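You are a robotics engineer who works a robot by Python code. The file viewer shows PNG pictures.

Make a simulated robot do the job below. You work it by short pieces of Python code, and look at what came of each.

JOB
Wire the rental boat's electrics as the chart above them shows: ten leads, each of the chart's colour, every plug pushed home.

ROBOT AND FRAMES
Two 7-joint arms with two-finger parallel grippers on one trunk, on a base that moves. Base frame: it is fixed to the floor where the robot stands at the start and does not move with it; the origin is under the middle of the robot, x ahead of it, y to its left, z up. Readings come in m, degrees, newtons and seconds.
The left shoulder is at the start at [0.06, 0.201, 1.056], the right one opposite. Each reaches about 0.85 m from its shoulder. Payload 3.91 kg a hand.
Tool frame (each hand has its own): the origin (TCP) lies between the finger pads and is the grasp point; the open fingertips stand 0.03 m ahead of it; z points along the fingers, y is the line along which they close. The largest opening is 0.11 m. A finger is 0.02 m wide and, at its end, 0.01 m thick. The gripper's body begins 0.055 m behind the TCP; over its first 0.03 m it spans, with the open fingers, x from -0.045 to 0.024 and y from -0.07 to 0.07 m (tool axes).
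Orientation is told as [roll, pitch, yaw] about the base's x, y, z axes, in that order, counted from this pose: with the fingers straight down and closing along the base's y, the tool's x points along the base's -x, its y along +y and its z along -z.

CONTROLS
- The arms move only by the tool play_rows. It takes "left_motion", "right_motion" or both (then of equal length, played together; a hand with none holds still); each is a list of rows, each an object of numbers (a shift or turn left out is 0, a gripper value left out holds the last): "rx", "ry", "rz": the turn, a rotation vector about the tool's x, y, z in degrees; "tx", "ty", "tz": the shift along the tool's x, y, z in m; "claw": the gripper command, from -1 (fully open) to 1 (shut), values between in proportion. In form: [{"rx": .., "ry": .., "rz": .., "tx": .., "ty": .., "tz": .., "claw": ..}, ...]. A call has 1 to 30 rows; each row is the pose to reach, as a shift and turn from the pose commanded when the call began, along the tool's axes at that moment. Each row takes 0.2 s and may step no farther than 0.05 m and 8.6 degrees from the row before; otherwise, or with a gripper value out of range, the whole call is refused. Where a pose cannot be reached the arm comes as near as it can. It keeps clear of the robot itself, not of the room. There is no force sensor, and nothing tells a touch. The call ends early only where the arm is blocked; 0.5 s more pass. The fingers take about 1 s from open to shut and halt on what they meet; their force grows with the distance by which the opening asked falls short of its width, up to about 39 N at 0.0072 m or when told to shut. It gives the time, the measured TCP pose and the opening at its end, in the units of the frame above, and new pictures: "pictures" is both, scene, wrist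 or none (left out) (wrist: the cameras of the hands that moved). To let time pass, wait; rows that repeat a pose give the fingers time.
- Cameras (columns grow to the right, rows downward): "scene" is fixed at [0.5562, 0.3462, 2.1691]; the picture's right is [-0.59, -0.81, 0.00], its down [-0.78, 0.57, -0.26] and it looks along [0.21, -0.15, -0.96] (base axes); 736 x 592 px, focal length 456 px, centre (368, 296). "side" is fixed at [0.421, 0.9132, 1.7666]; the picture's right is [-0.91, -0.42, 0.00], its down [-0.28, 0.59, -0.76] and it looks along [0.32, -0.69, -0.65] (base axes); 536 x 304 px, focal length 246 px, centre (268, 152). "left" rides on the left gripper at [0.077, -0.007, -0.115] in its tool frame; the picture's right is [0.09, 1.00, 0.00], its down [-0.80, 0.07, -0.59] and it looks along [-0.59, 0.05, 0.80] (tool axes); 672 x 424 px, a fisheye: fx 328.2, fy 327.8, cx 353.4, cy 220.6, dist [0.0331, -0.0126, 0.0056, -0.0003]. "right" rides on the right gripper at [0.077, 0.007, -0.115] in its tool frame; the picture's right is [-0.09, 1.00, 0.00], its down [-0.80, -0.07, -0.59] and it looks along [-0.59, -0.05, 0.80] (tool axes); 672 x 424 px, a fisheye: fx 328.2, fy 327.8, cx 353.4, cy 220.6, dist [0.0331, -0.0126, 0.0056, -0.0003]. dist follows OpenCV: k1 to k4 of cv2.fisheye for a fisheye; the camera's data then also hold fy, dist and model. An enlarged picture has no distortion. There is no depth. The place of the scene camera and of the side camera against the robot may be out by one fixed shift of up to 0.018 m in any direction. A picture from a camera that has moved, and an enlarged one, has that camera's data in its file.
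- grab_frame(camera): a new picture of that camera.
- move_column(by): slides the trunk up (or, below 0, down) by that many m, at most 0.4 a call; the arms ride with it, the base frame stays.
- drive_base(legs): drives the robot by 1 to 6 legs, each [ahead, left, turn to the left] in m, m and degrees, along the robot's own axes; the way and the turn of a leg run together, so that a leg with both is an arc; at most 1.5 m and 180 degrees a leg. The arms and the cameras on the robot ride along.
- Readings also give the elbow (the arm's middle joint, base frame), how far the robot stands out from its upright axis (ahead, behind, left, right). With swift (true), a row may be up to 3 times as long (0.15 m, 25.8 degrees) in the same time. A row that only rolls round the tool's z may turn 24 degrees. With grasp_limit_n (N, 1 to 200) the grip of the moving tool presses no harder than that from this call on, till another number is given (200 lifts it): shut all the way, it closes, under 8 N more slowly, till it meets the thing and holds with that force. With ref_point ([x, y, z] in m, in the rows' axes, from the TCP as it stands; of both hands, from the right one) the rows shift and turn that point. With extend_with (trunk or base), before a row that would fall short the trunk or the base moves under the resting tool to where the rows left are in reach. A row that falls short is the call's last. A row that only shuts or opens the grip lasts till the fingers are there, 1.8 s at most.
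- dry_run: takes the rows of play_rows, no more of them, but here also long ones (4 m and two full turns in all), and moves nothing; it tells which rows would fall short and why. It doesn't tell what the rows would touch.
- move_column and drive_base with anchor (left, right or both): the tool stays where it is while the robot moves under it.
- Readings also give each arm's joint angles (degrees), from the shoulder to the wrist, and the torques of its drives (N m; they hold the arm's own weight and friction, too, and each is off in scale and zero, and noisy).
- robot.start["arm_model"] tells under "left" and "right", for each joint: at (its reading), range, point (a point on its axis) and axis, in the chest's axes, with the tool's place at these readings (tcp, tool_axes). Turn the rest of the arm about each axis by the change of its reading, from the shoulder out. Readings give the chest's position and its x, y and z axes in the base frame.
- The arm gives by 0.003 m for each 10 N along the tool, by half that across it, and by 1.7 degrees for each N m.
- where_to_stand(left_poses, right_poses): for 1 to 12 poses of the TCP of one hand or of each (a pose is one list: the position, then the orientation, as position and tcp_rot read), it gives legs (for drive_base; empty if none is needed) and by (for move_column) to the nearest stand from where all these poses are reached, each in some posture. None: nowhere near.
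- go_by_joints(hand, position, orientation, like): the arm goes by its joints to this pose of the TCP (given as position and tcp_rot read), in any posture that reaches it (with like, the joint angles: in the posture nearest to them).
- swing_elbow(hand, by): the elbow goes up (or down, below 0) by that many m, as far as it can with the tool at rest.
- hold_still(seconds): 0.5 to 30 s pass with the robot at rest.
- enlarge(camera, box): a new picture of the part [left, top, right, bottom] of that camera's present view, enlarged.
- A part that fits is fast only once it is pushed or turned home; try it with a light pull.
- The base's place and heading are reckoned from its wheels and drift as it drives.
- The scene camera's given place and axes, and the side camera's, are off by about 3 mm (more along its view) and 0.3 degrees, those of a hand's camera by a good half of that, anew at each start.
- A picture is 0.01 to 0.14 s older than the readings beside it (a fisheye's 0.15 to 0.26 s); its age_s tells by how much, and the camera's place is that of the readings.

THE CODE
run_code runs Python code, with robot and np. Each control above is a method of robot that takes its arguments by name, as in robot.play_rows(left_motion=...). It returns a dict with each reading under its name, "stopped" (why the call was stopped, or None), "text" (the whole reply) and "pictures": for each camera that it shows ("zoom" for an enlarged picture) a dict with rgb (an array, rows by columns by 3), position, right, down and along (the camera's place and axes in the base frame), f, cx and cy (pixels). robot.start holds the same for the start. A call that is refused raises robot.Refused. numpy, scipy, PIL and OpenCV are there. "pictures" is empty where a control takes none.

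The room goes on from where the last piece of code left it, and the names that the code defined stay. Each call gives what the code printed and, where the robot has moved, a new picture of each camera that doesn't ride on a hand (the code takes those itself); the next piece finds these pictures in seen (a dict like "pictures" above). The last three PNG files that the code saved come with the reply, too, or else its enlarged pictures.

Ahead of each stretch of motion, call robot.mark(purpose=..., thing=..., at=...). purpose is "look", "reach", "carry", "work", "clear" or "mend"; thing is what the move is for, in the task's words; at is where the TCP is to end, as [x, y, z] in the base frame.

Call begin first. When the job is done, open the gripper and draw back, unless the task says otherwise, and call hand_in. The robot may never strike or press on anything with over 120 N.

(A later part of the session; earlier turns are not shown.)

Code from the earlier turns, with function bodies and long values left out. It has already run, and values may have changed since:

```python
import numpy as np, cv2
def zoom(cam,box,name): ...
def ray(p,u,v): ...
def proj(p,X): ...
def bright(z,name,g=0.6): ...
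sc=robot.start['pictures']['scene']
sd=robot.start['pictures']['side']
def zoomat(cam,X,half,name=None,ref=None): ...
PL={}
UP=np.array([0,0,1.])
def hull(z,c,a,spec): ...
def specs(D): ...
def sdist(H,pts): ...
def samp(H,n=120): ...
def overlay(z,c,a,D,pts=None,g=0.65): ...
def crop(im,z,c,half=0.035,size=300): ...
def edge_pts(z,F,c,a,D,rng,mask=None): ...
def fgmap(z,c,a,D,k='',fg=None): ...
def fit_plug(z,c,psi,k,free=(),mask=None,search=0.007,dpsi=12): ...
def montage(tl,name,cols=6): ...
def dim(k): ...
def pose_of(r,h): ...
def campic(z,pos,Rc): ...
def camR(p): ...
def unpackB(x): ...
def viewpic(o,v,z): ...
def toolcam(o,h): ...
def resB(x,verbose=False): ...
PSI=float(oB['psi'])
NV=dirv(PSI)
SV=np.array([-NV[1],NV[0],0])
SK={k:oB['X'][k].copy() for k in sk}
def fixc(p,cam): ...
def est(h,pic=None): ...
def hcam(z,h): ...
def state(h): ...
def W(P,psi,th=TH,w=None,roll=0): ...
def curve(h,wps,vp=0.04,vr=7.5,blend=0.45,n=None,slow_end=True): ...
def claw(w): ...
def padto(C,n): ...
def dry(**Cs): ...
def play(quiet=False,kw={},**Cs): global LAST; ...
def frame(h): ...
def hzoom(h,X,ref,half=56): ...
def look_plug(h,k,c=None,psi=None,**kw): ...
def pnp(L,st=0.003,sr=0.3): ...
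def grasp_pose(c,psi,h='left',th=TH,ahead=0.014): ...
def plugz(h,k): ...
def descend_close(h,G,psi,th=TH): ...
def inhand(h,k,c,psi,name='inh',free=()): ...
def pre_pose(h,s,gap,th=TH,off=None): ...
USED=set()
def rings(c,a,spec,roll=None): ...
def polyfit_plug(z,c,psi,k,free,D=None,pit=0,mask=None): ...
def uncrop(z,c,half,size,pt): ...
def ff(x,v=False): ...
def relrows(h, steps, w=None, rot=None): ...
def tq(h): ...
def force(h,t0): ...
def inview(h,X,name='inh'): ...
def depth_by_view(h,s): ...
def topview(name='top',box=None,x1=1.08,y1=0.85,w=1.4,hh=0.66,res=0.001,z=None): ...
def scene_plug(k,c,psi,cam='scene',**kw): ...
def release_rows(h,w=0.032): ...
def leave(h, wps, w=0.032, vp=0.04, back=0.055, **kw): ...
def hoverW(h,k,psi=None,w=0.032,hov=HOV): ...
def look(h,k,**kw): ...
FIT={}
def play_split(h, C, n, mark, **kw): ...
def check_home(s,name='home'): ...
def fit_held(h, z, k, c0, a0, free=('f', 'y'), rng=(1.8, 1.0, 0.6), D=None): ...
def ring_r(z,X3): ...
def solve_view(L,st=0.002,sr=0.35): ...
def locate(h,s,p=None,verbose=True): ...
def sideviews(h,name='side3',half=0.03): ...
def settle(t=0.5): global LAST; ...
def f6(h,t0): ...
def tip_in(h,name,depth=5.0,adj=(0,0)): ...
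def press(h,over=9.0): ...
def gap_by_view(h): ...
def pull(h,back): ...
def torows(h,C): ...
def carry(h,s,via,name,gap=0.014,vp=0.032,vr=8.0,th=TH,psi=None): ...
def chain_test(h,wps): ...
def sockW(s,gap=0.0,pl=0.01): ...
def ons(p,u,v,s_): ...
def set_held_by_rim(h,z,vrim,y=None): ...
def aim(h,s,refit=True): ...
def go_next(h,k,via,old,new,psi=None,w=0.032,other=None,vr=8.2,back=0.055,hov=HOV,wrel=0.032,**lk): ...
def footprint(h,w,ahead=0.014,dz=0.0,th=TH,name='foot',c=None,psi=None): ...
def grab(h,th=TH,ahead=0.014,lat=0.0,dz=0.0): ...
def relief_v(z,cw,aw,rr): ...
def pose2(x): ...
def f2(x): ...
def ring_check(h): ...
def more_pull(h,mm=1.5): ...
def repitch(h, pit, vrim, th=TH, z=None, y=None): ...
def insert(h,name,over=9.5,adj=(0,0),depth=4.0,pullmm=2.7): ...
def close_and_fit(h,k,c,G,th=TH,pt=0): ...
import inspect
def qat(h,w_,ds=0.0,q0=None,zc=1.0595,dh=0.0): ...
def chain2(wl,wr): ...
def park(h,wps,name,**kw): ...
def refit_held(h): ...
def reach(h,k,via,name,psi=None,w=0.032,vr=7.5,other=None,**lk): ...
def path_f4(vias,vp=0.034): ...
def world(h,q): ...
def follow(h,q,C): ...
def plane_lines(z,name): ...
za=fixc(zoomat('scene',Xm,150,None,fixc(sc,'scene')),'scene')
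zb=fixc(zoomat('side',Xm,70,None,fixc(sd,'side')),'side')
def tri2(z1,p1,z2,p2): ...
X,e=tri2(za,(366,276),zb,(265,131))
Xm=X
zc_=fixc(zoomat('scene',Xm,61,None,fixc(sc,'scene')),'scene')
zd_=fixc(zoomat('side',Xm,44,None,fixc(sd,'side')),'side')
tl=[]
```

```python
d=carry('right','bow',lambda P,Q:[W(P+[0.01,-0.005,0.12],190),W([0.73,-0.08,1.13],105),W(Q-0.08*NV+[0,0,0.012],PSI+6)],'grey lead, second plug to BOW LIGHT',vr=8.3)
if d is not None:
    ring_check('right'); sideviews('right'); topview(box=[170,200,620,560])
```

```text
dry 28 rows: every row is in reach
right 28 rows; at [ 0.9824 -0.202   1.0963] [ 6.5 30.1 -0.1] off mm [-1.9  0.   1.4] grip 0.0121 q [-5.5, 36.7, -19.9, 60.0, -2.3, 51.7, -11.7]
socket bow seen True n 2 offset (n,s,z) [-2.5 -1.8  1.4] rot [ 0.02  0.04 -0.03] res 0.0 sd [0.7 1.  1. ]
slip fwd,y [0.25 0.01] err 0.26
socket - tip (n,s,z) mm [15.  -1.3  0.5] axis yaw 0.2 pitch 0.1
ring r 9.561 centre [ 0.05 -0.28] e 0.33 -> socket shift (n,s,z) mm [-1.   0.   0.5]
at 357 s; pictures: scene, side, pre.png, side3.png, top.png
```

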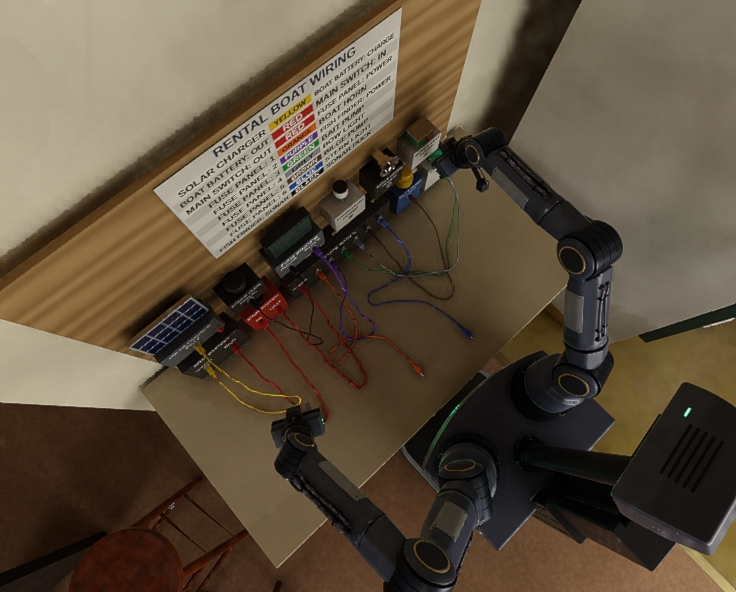

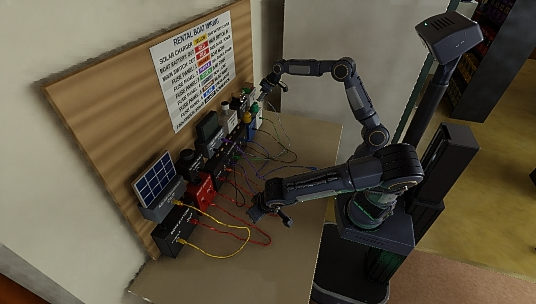

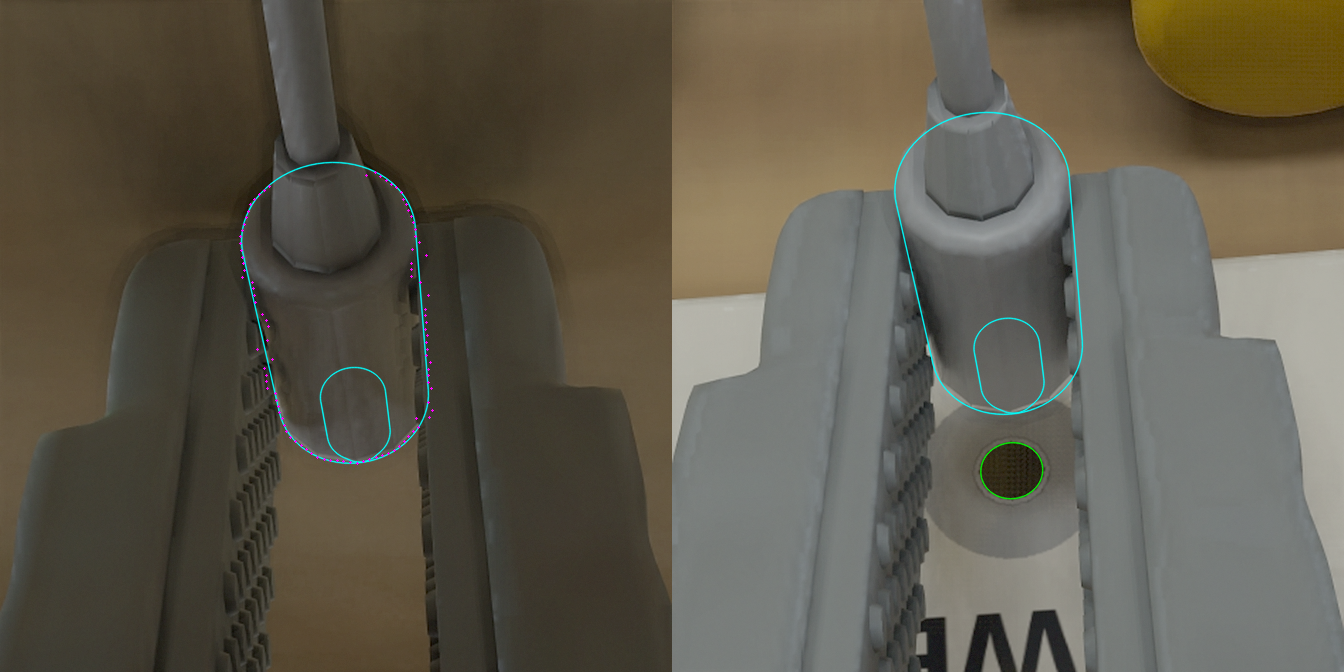

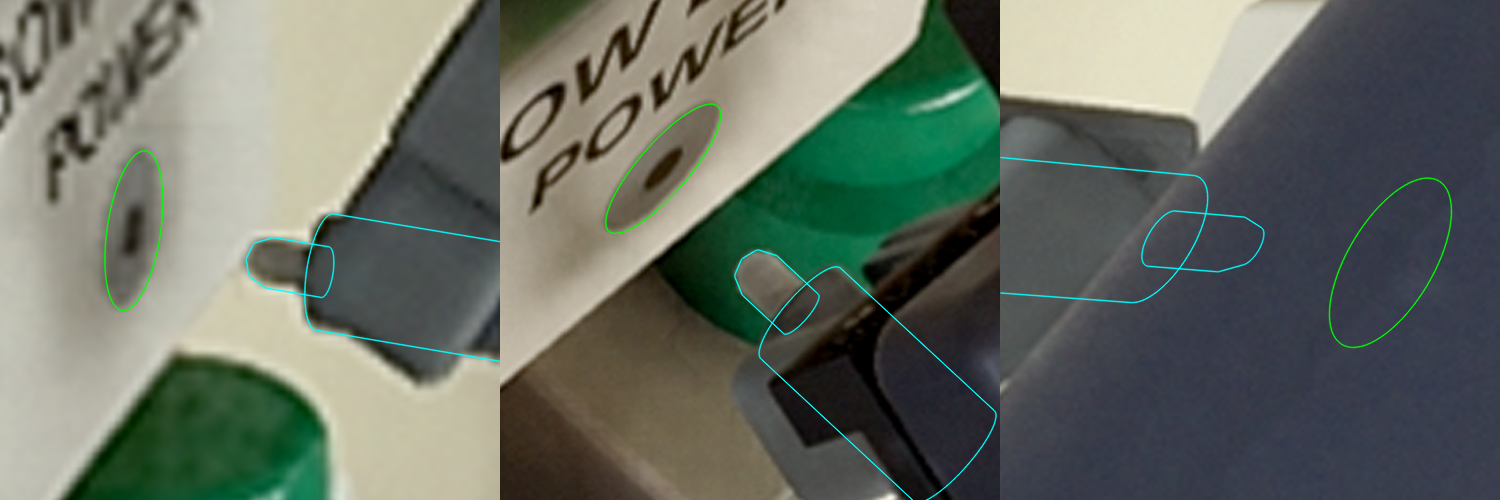

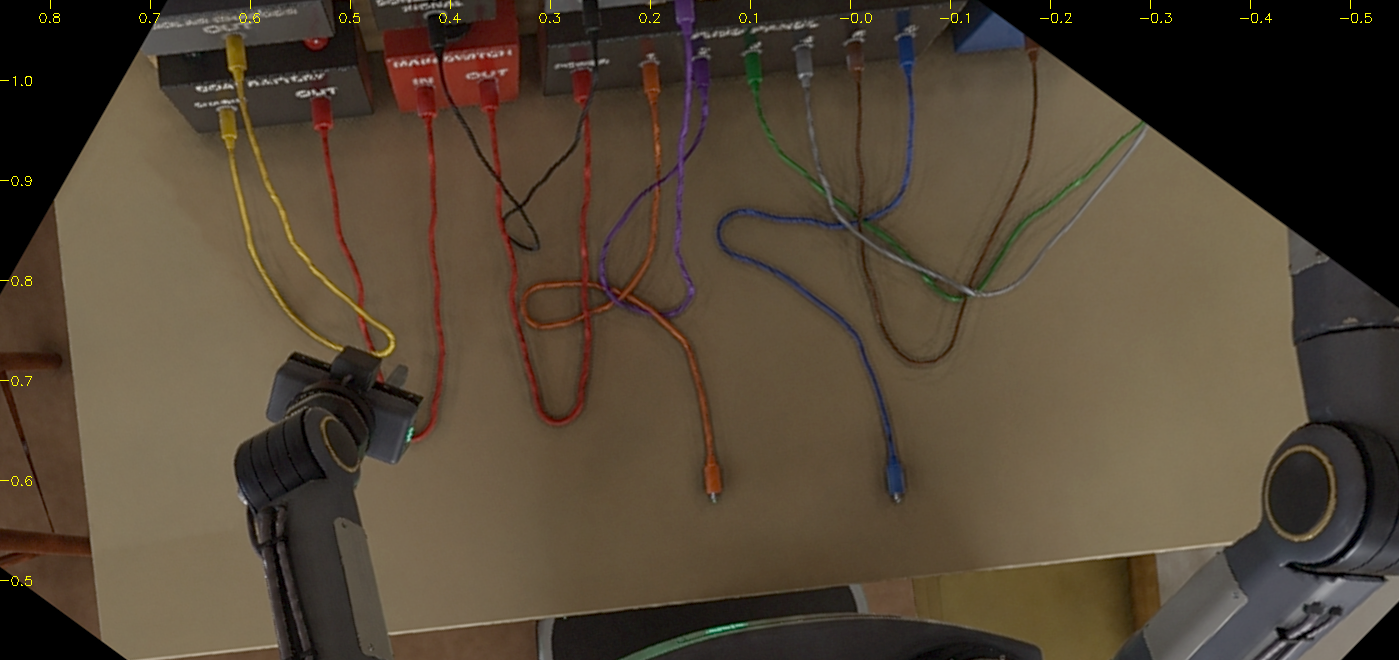

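```python
insert('right','grey lead, second plug into BOW LIGHT',adj=(0,0.2))
```

```text
tip in: moved [18.6 -1.9 -0.3] of 19.0 force [ 4.6 -0.9 -0. ] dtau [ 0.15  0.05  0.01 -0.74  0.15 -1.12 -0.01]
press: force [28.4 -4.2  6.6] dtau [-1.87 -2.78  0.68 -7.99  0.55 -6.17 -0.09] tilt 28.0
pull: force [-13.    2.2   0.4] dtau [ 0.19 -0.9   0.22  2.91  0.16  1.92 -0.11] tilt 30.7
socket bow seen False n 1 offset (n,s,z) [-2.7 -2.   0.1] rot [ 0.05 -0.05  0.  ] res 0.0 sd [1.6 1.5 1.3]
face - socket (n,s,z) mm [-0.3 -0.4  0.4] slip [-0.1  0.1]
at 360 s; pictures: scene, side, seat.png
```

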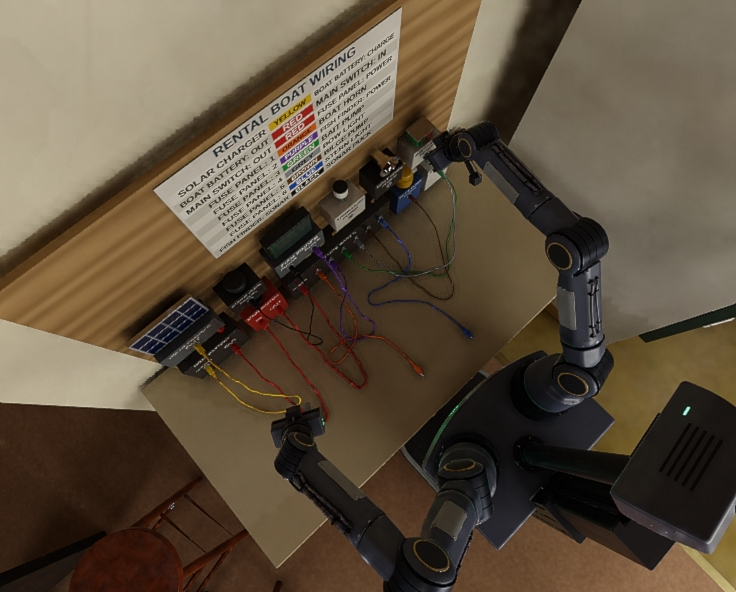

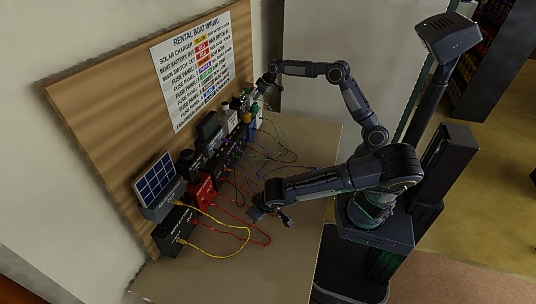

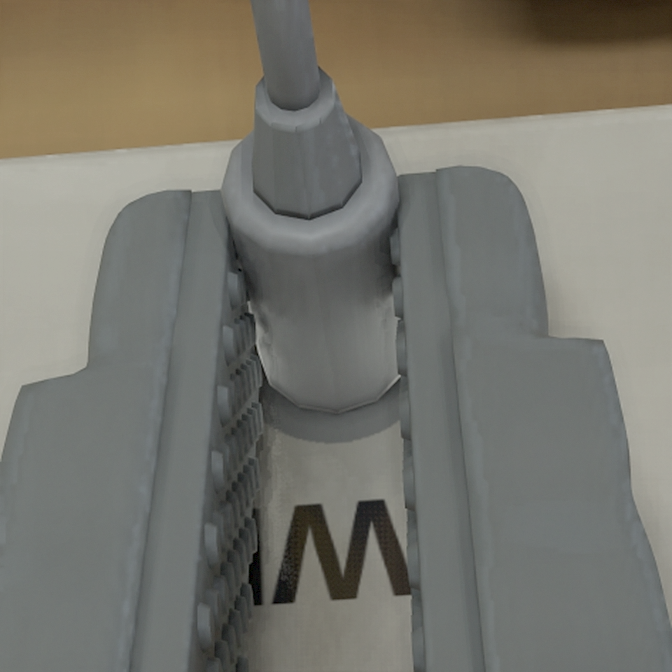

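```python
USED.add('bow')
z1=zoom('scene',[318,310,388,370],'a1'); bright(z1,'a1')
go_next('right','orange2',lambda Hw:[W([0.80,-0.10,1.10],60),W(Hw[:3]+[0.03,-0.04,0.06],165)],'grey lead, plug in BOW LIGHT','orange lead, second plug',psi=PL['orange2'][1]%360,vr=8.3)
check_home('bow')
```

```text
dry 25 rows: every row is in reach
right 25 rows; at [0.6158 0.1393 0.9018] [187.5  29.9  -0.1] off mm [ 3.5  0.5 -0.2] grip 0.032 q [-19.4, 57.8, 19.8, 89.9, -15.0, 71.4, -130.5]
orange2 at [0.5976 0.1372 0.8281] psi -174.5 moved mm [-0.8  0.3  0. ] err 0.07 97 pit 0.0 {'r': 6.9, 'L': 26.0, 'pr': 3.0, 'pl': 10.0}
at 367 s; pictures: scene, side, a1.png, look.png, home.png
```

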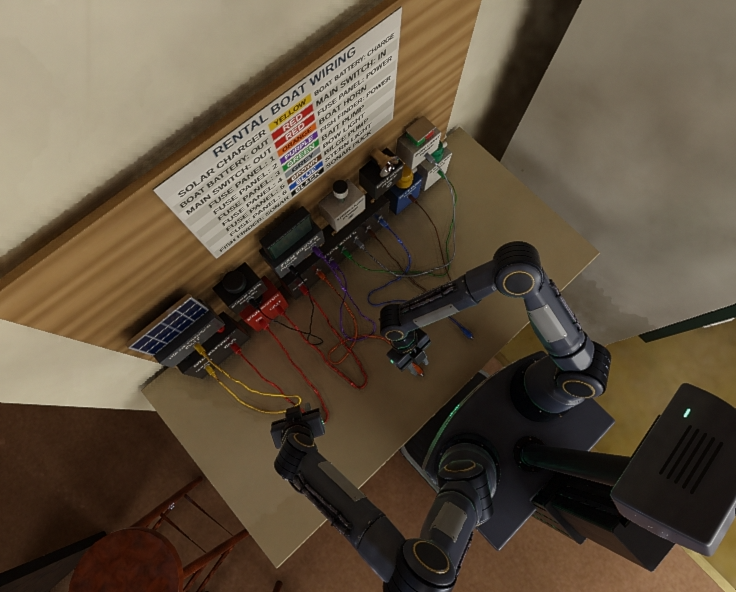

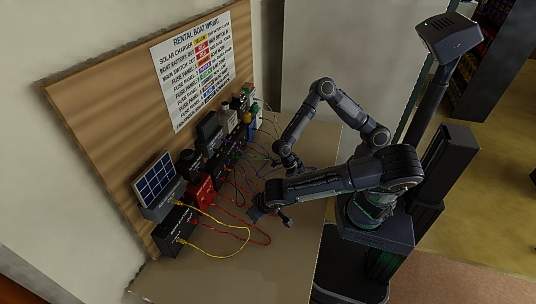

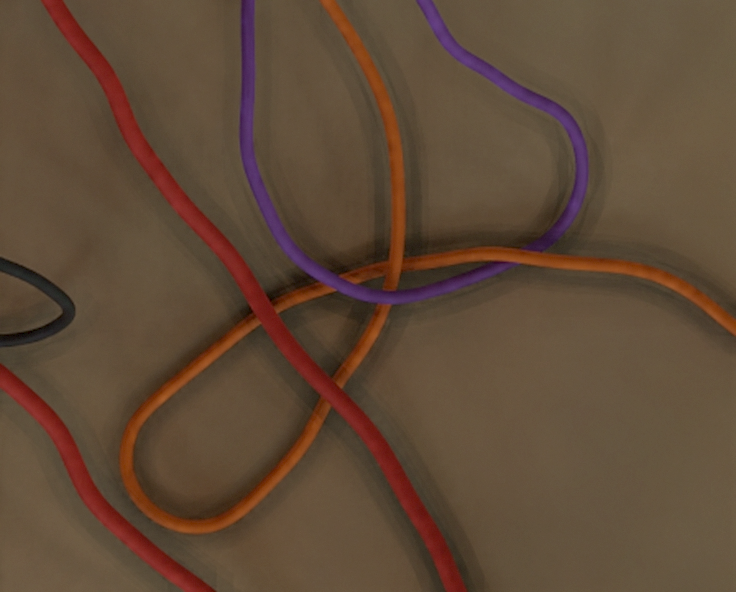

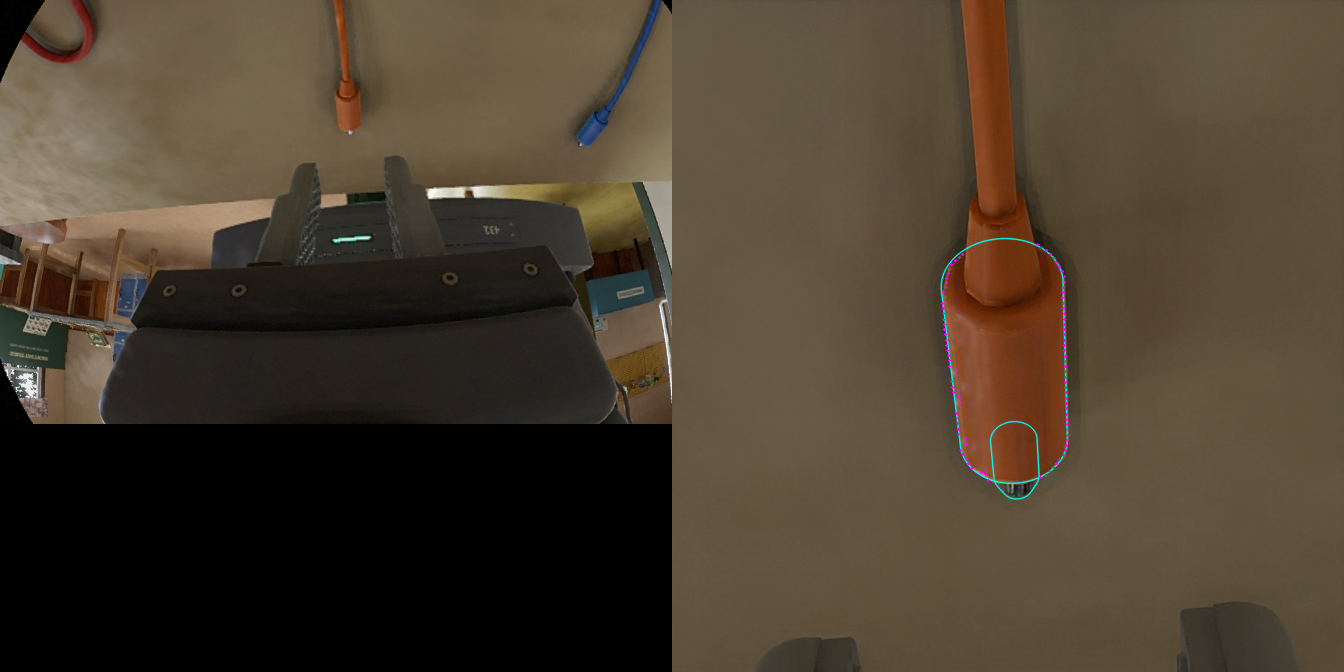

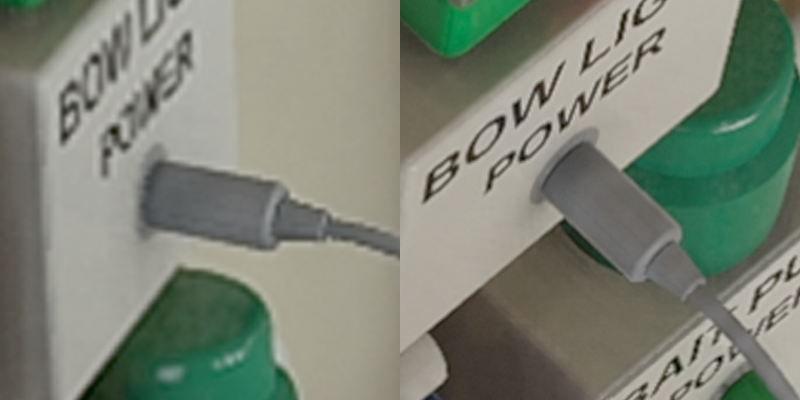

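```python
g=grab('right')
```

```text
right 6 rows; at [0.6093 0.1399 0.854 ] [185.7  29.9  -0.3] off mm [-2.3  1.3  2. ] grip 0.0123 q [-18.2, 62.8, 18.1, 91.2, -16.6, 64.4, -129.8]
held orange2 fwd/y/up mm [ 12.88  -0.22 -24.45] err 0.28 | by size: dfwd,dy,dup [ 3.64 -0.19 -2.2 ] 0.19
at 369 s; pictures: scene, side, held.png
```

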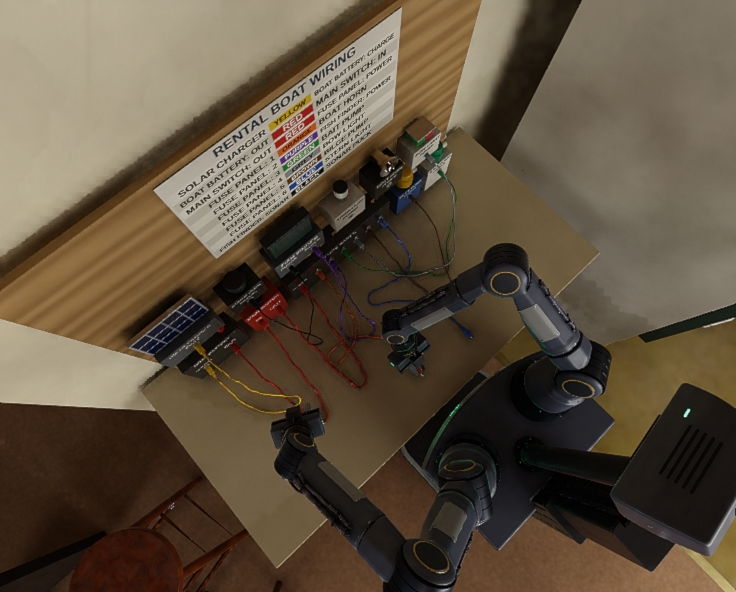

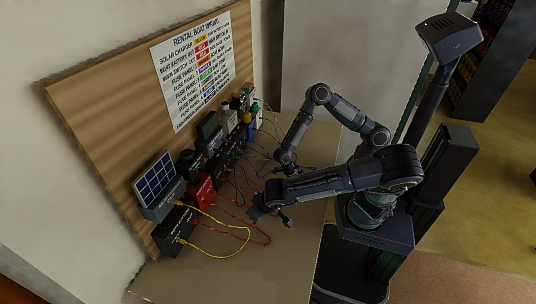

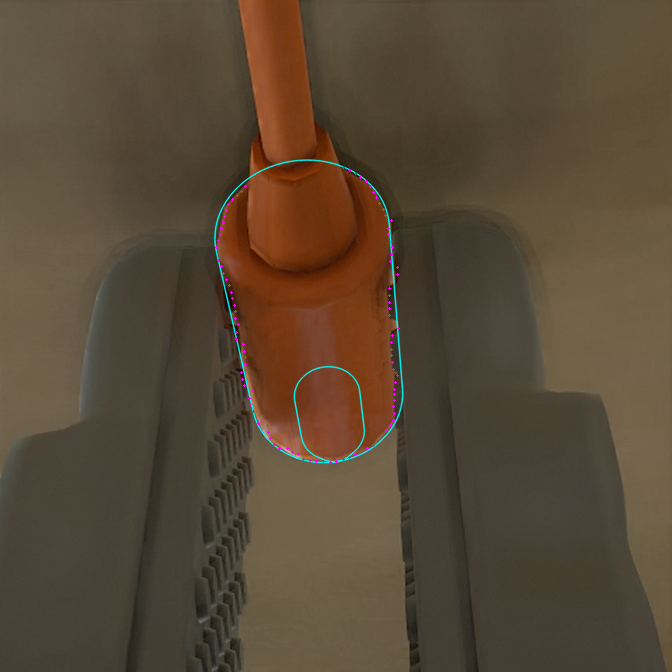

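```python
d=carry('right','horn',lambda P,Q:[W(P+[0.01,-0.01,0.11],178),W([0.74,0.01,1.10],95),W(Q-0.08*NV+[0,0,0.01],PSI+6)],'orange lead, second plug to BOAT HORN',vr=8.0)
if d is not None:
    ring_check('right'); sideviews('right'); topview(box=[170,200,620,560])
```

```text
dry 27 rows: every row is in reach
right 27 rows; at [ 0.969  -0.0676  1.0959] [ 6.1 30.2 -0.5] off mm [-1.8  0.1  0.8] grip 0.0127 q [-21.2, 39.7, -21.8, 64.4, -10.6, 49.4, 7.5]
socket horn seen True n 2 offset (n,s,z) [-2.6 -2.   1.1] rot [0.01 0.02 0.01] res 0.0 sd [0.7 1.  1. ]
slip fwd,y [-0.29  0.08] err 0.25
socket - tip (n,s,z) mm [15.1 -0.3  0.2] axis yaw -0.2 pitch 0.2
ring r 9.51 centre [ 0.02 -0.32] e 0.32 -> socket shift (n,s,z) mm [ 0. -0. -0.]
at 376 s; pictures: scene, side, pre.png, side3.png, top.png
```

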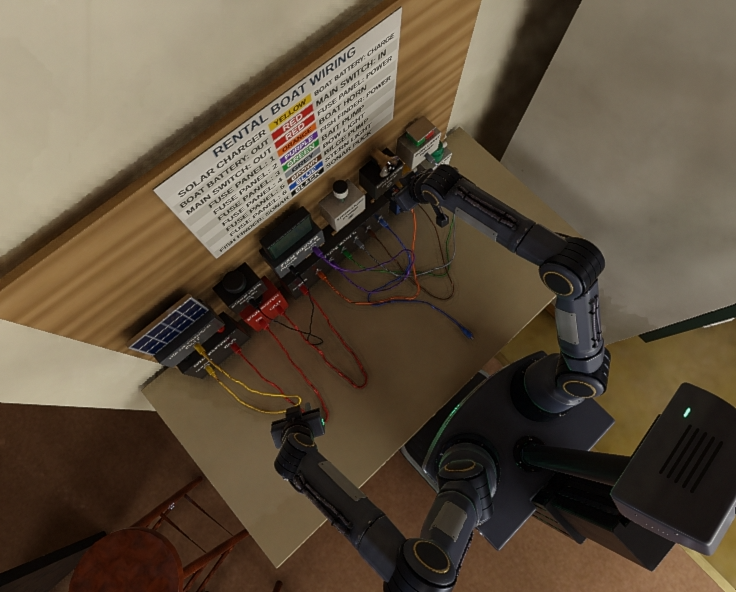

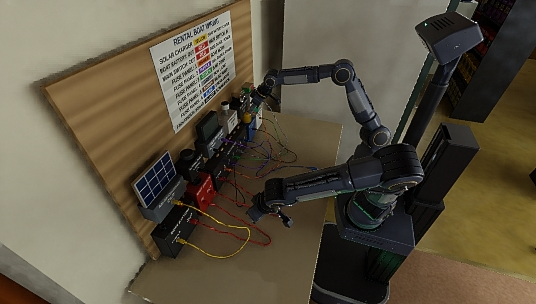

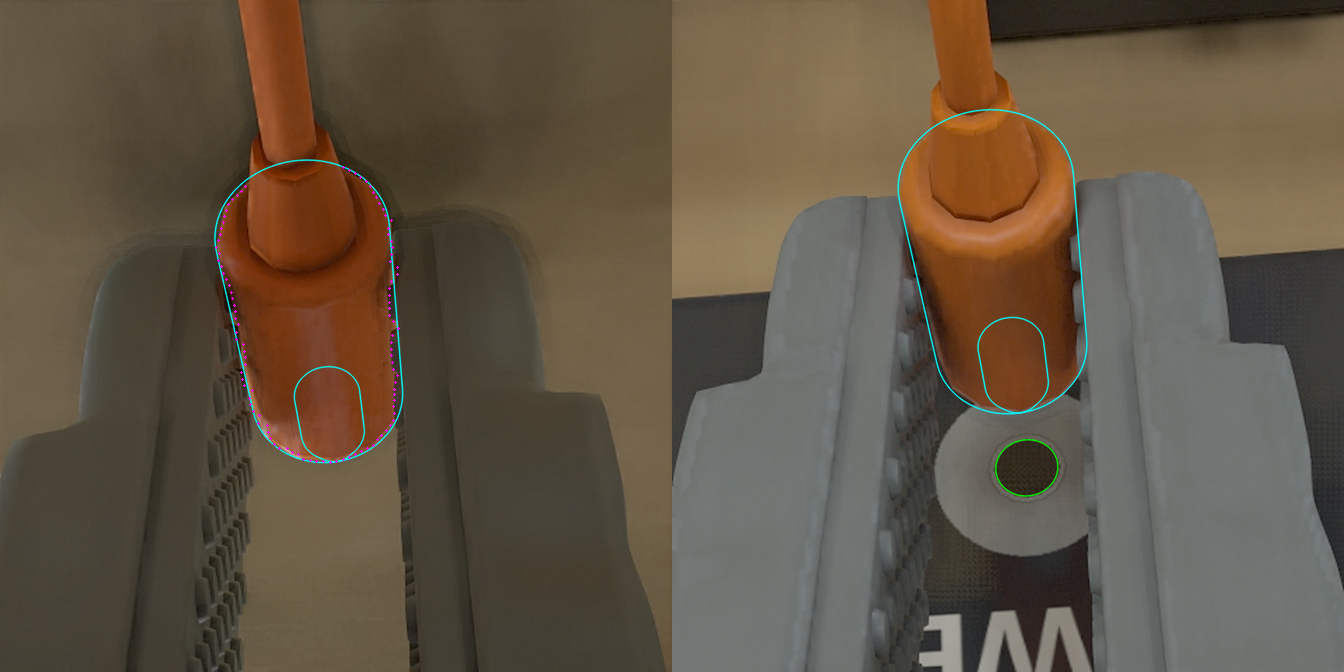

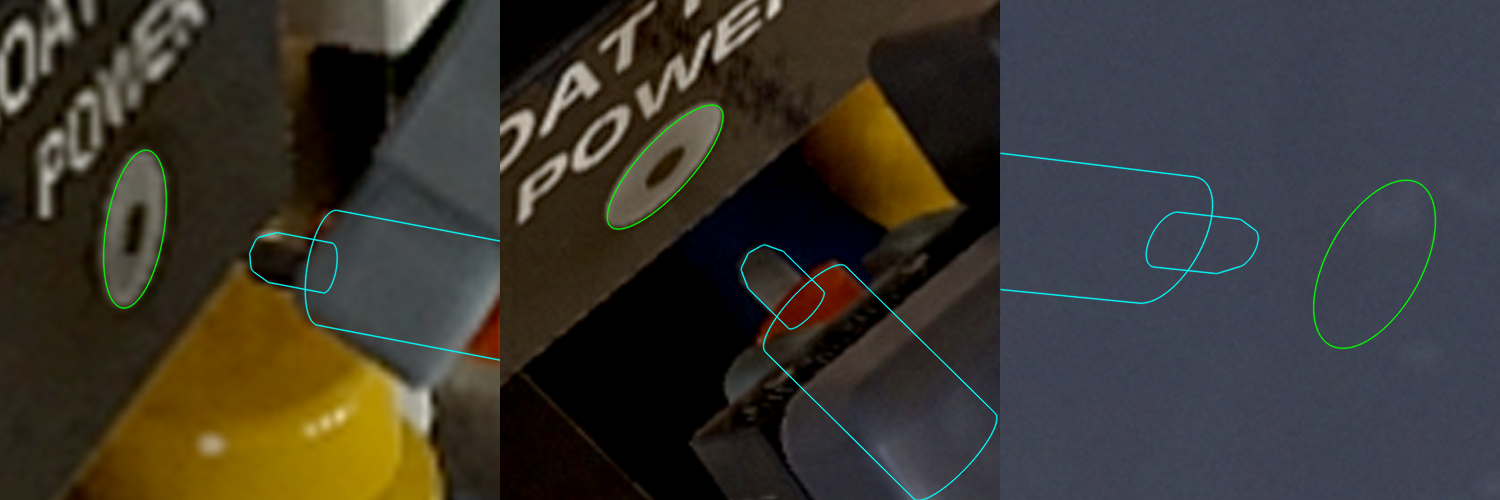

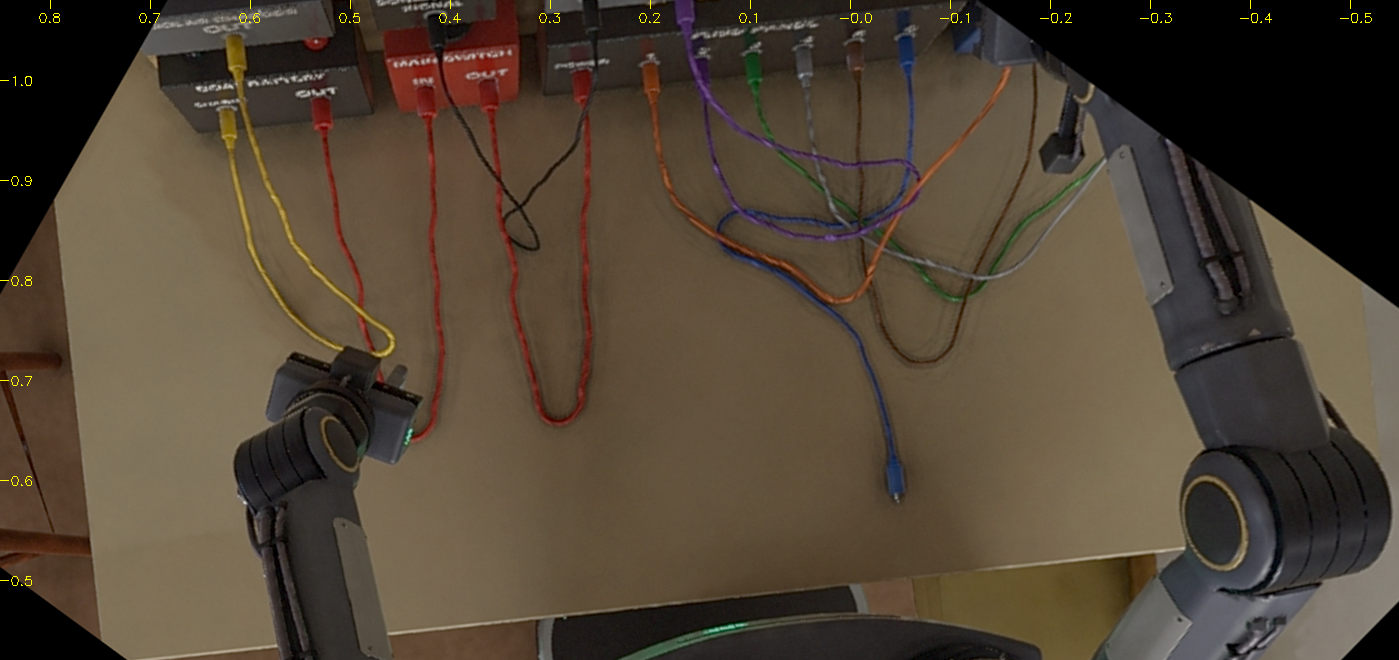

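```python
insert('right','orange lead, second plug into BOAT HORN',adj=(0,0.2),over=9.0)
```

```text
tip in: moved [17.4 -0.2  0. ] of 19.1 force [ 4.4 -0.1 -0.2] dtau [ 0.24  0.19 -0.04 -0.88 -0.07 -0.79 -0.03]
press: force [27.9 -0.4  5.2] dtau [-0.4  -2.24 -0.52 -7.72 -0.63 -5.76  0.07] tilt 28.4
pull: force [-14.7  -0.2   0.1] dtau [-0.5  -0.61 -0.27  3.49  0.17  2.17  0.02] tilt 30.8
socket horn seen False n 1 offset (n,s,z) [-2.7 -1.3  0.9] rot [-0.02 -0.01 -0.04] res 0.0 sd [1.6 1.5 1.3]
face - socket (n,s,z) mm [-1.  -0.3  0.6] slip [-0.3  0. ]
at 379 s; pictures: scene, side, seat.png
```

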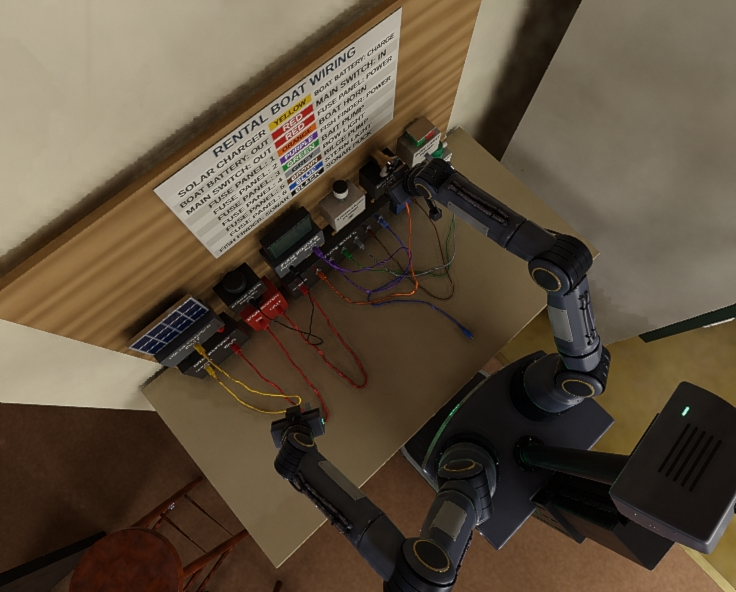

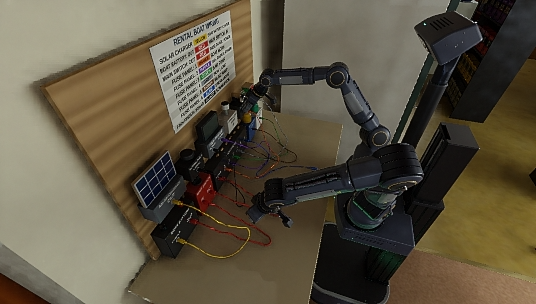

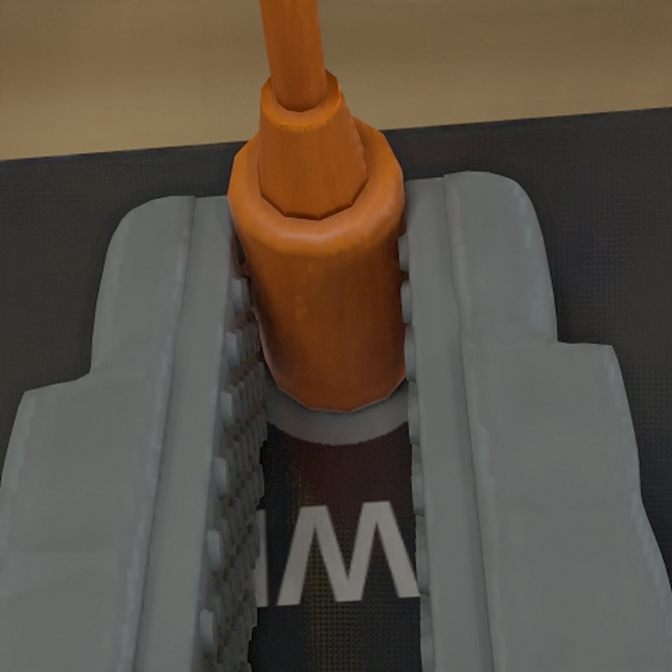

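```python
USED.add('horn')
PL['blue1']=scene_plug('blue1',[0.599,-0.045],-173.6)
go_next('right','blue1',lambda Hw:[W([0.77,-0.08,1.12],65),W(Hw[:3]+[0.02,-0.015,0.065],165)],'orange lead, plug in BOAT HORN','blue lead, second plug',psi=PL['blue1'][1]%360,vr=8.3)
check_home('horn')
```

```text
blue1 scene [ 0.5995 -0.0449  0.8273] -173.4 err 0.04 94
dry 25 rows: every row is in reach
right 25 rows; at [ 0.6135 -0.048   0.9004] [187.1  29.8  -0.1] off mm [ 2.4 -2.7 -1.6] grip 0.0326 q [-2.3, 39.1, 11.3, 111.3, -19.0, 66.1, -148.5]
blue1 at [ 0.5966 -0.0463  0.8281] psi -173.2 moved mm [-0.6  0.6  0. ] err 0.09 96 pit 0.0 {'r': 6.9, 'L': 26.0, 'pr': 3.0, 'pl': 10.0}
at 386 s; pictures: scene, side, sp_blue1.png, look.png, home.png
```

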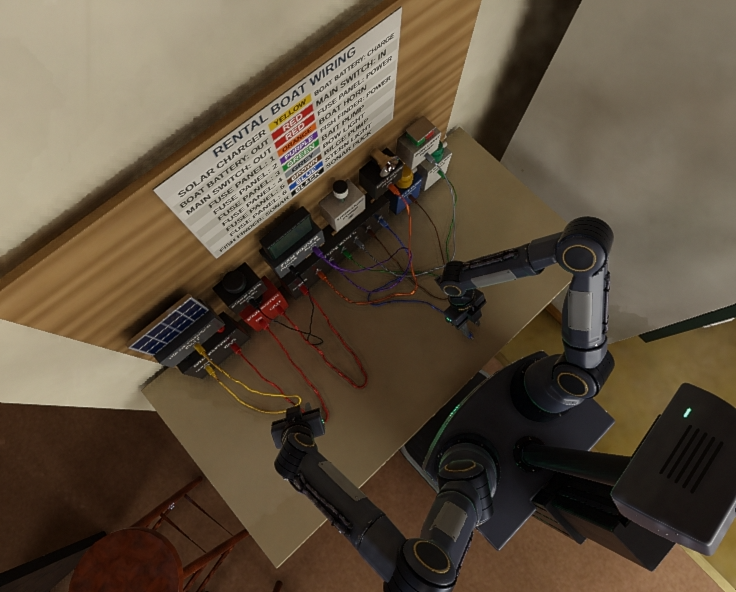

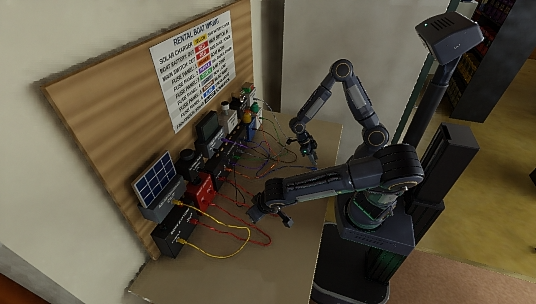

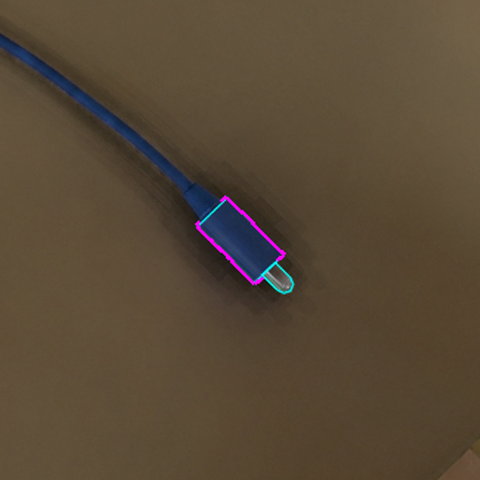

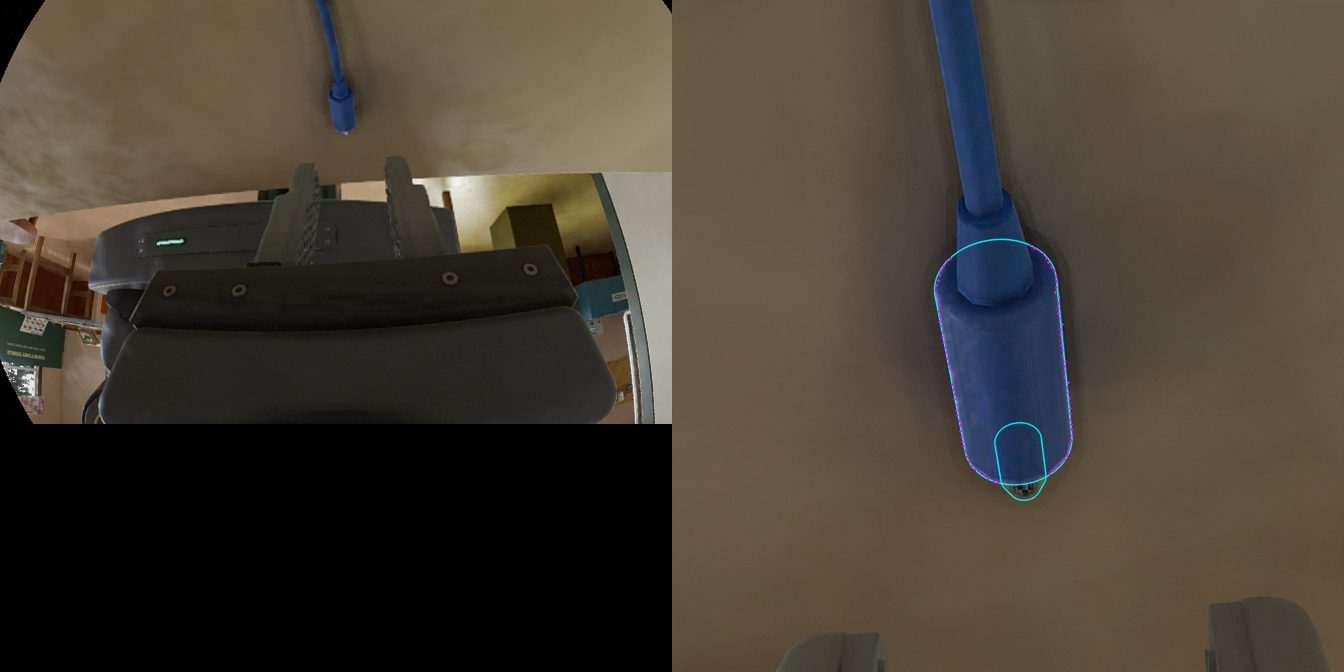

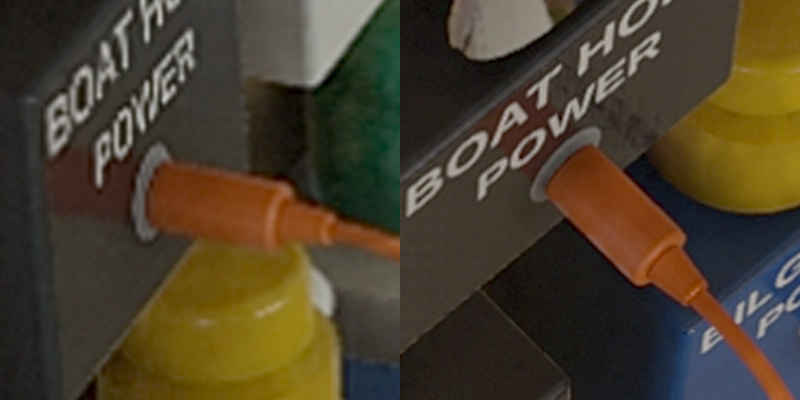

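```python
g=grab('right')
```

```text
right 6 rows; at [ 0.61   -0.0452  0.8541] [187.   29.9   0. ] off mm [-0.5 -0.6  2.1] grip 0.012 q [-1.5, 45.9, 9.6, 111.7, -21.9, 59.2, -147.2]
held blue1 fwd/y/up mm [ 13.11  -0.12 -24.36] err 0.23 | by size: dfwd,dy,dup [ 2.86 -0.19 -1.74] 0.09
at 388 s; pictures: scene, side, held.png
```

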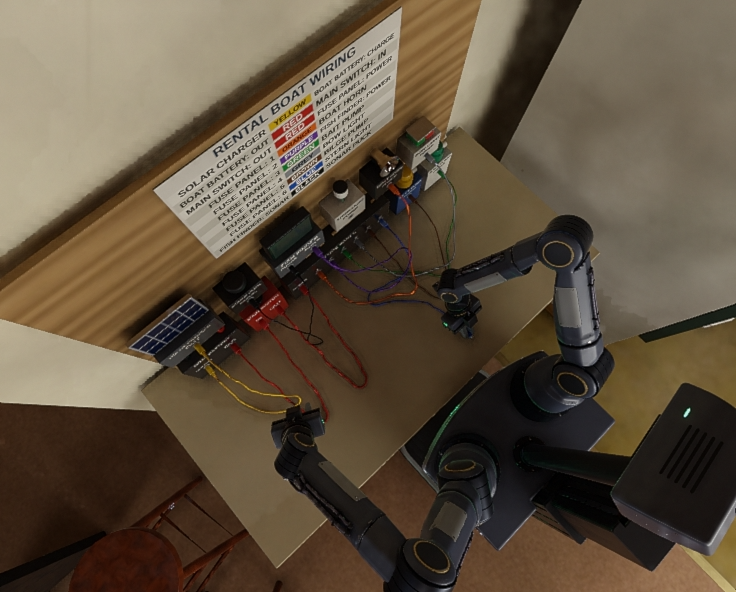

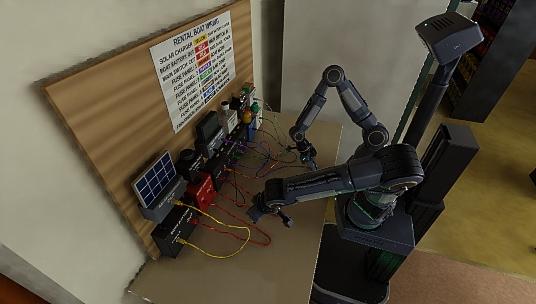

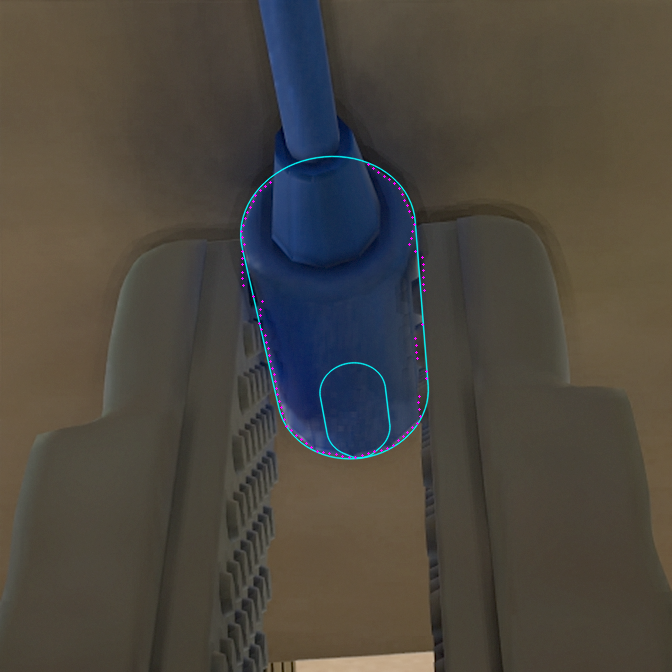

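```python
d=carry('right','stern',lambda P,Q:[W(P+[0.015,0.005,0.12],176),W([0.72,0.04,1.11],95),W(Q-0.08*NV+[0,0,0.012],PSI+6)],'blue lead, second plug to STERN LIGHT',vr=8.0)
if d is not None:
    ring_check('right'); sideviews('right'); topview(box=[170,200,620,560])
```

```text
dry 27 rows: every row is in reach
right 27 rows; at [0.9563 0.0646 1.0941] [ 6.  29.9 -0.3] off mm [ 0.1 -1.5 -0.9] grip 0.012 q [-34.2, 49.3, -25.8, 57.6, -10.2, 53.3, 20.3]
socket stern seen True n 1 offset (n,s,z) [-2.1 -1.9  1.7] rot [0.   0.08 0.01] res 0.0 sd [1.9 1.  1.3]
slip fwd,y [-0.49  0.07] err 0.3
socket - tip (n,s,z) mm [14.4  1.   2.9] axis yaw -0.2 pitch -0.1
ring r 9.539 centre [ 0.01 -0.32] e 0.37 -> socket shift (n,s,z) mm [-0.5  0.   0.3]
at 394 s; pictures: scene, side, pre.png, side3.png, top.png
```

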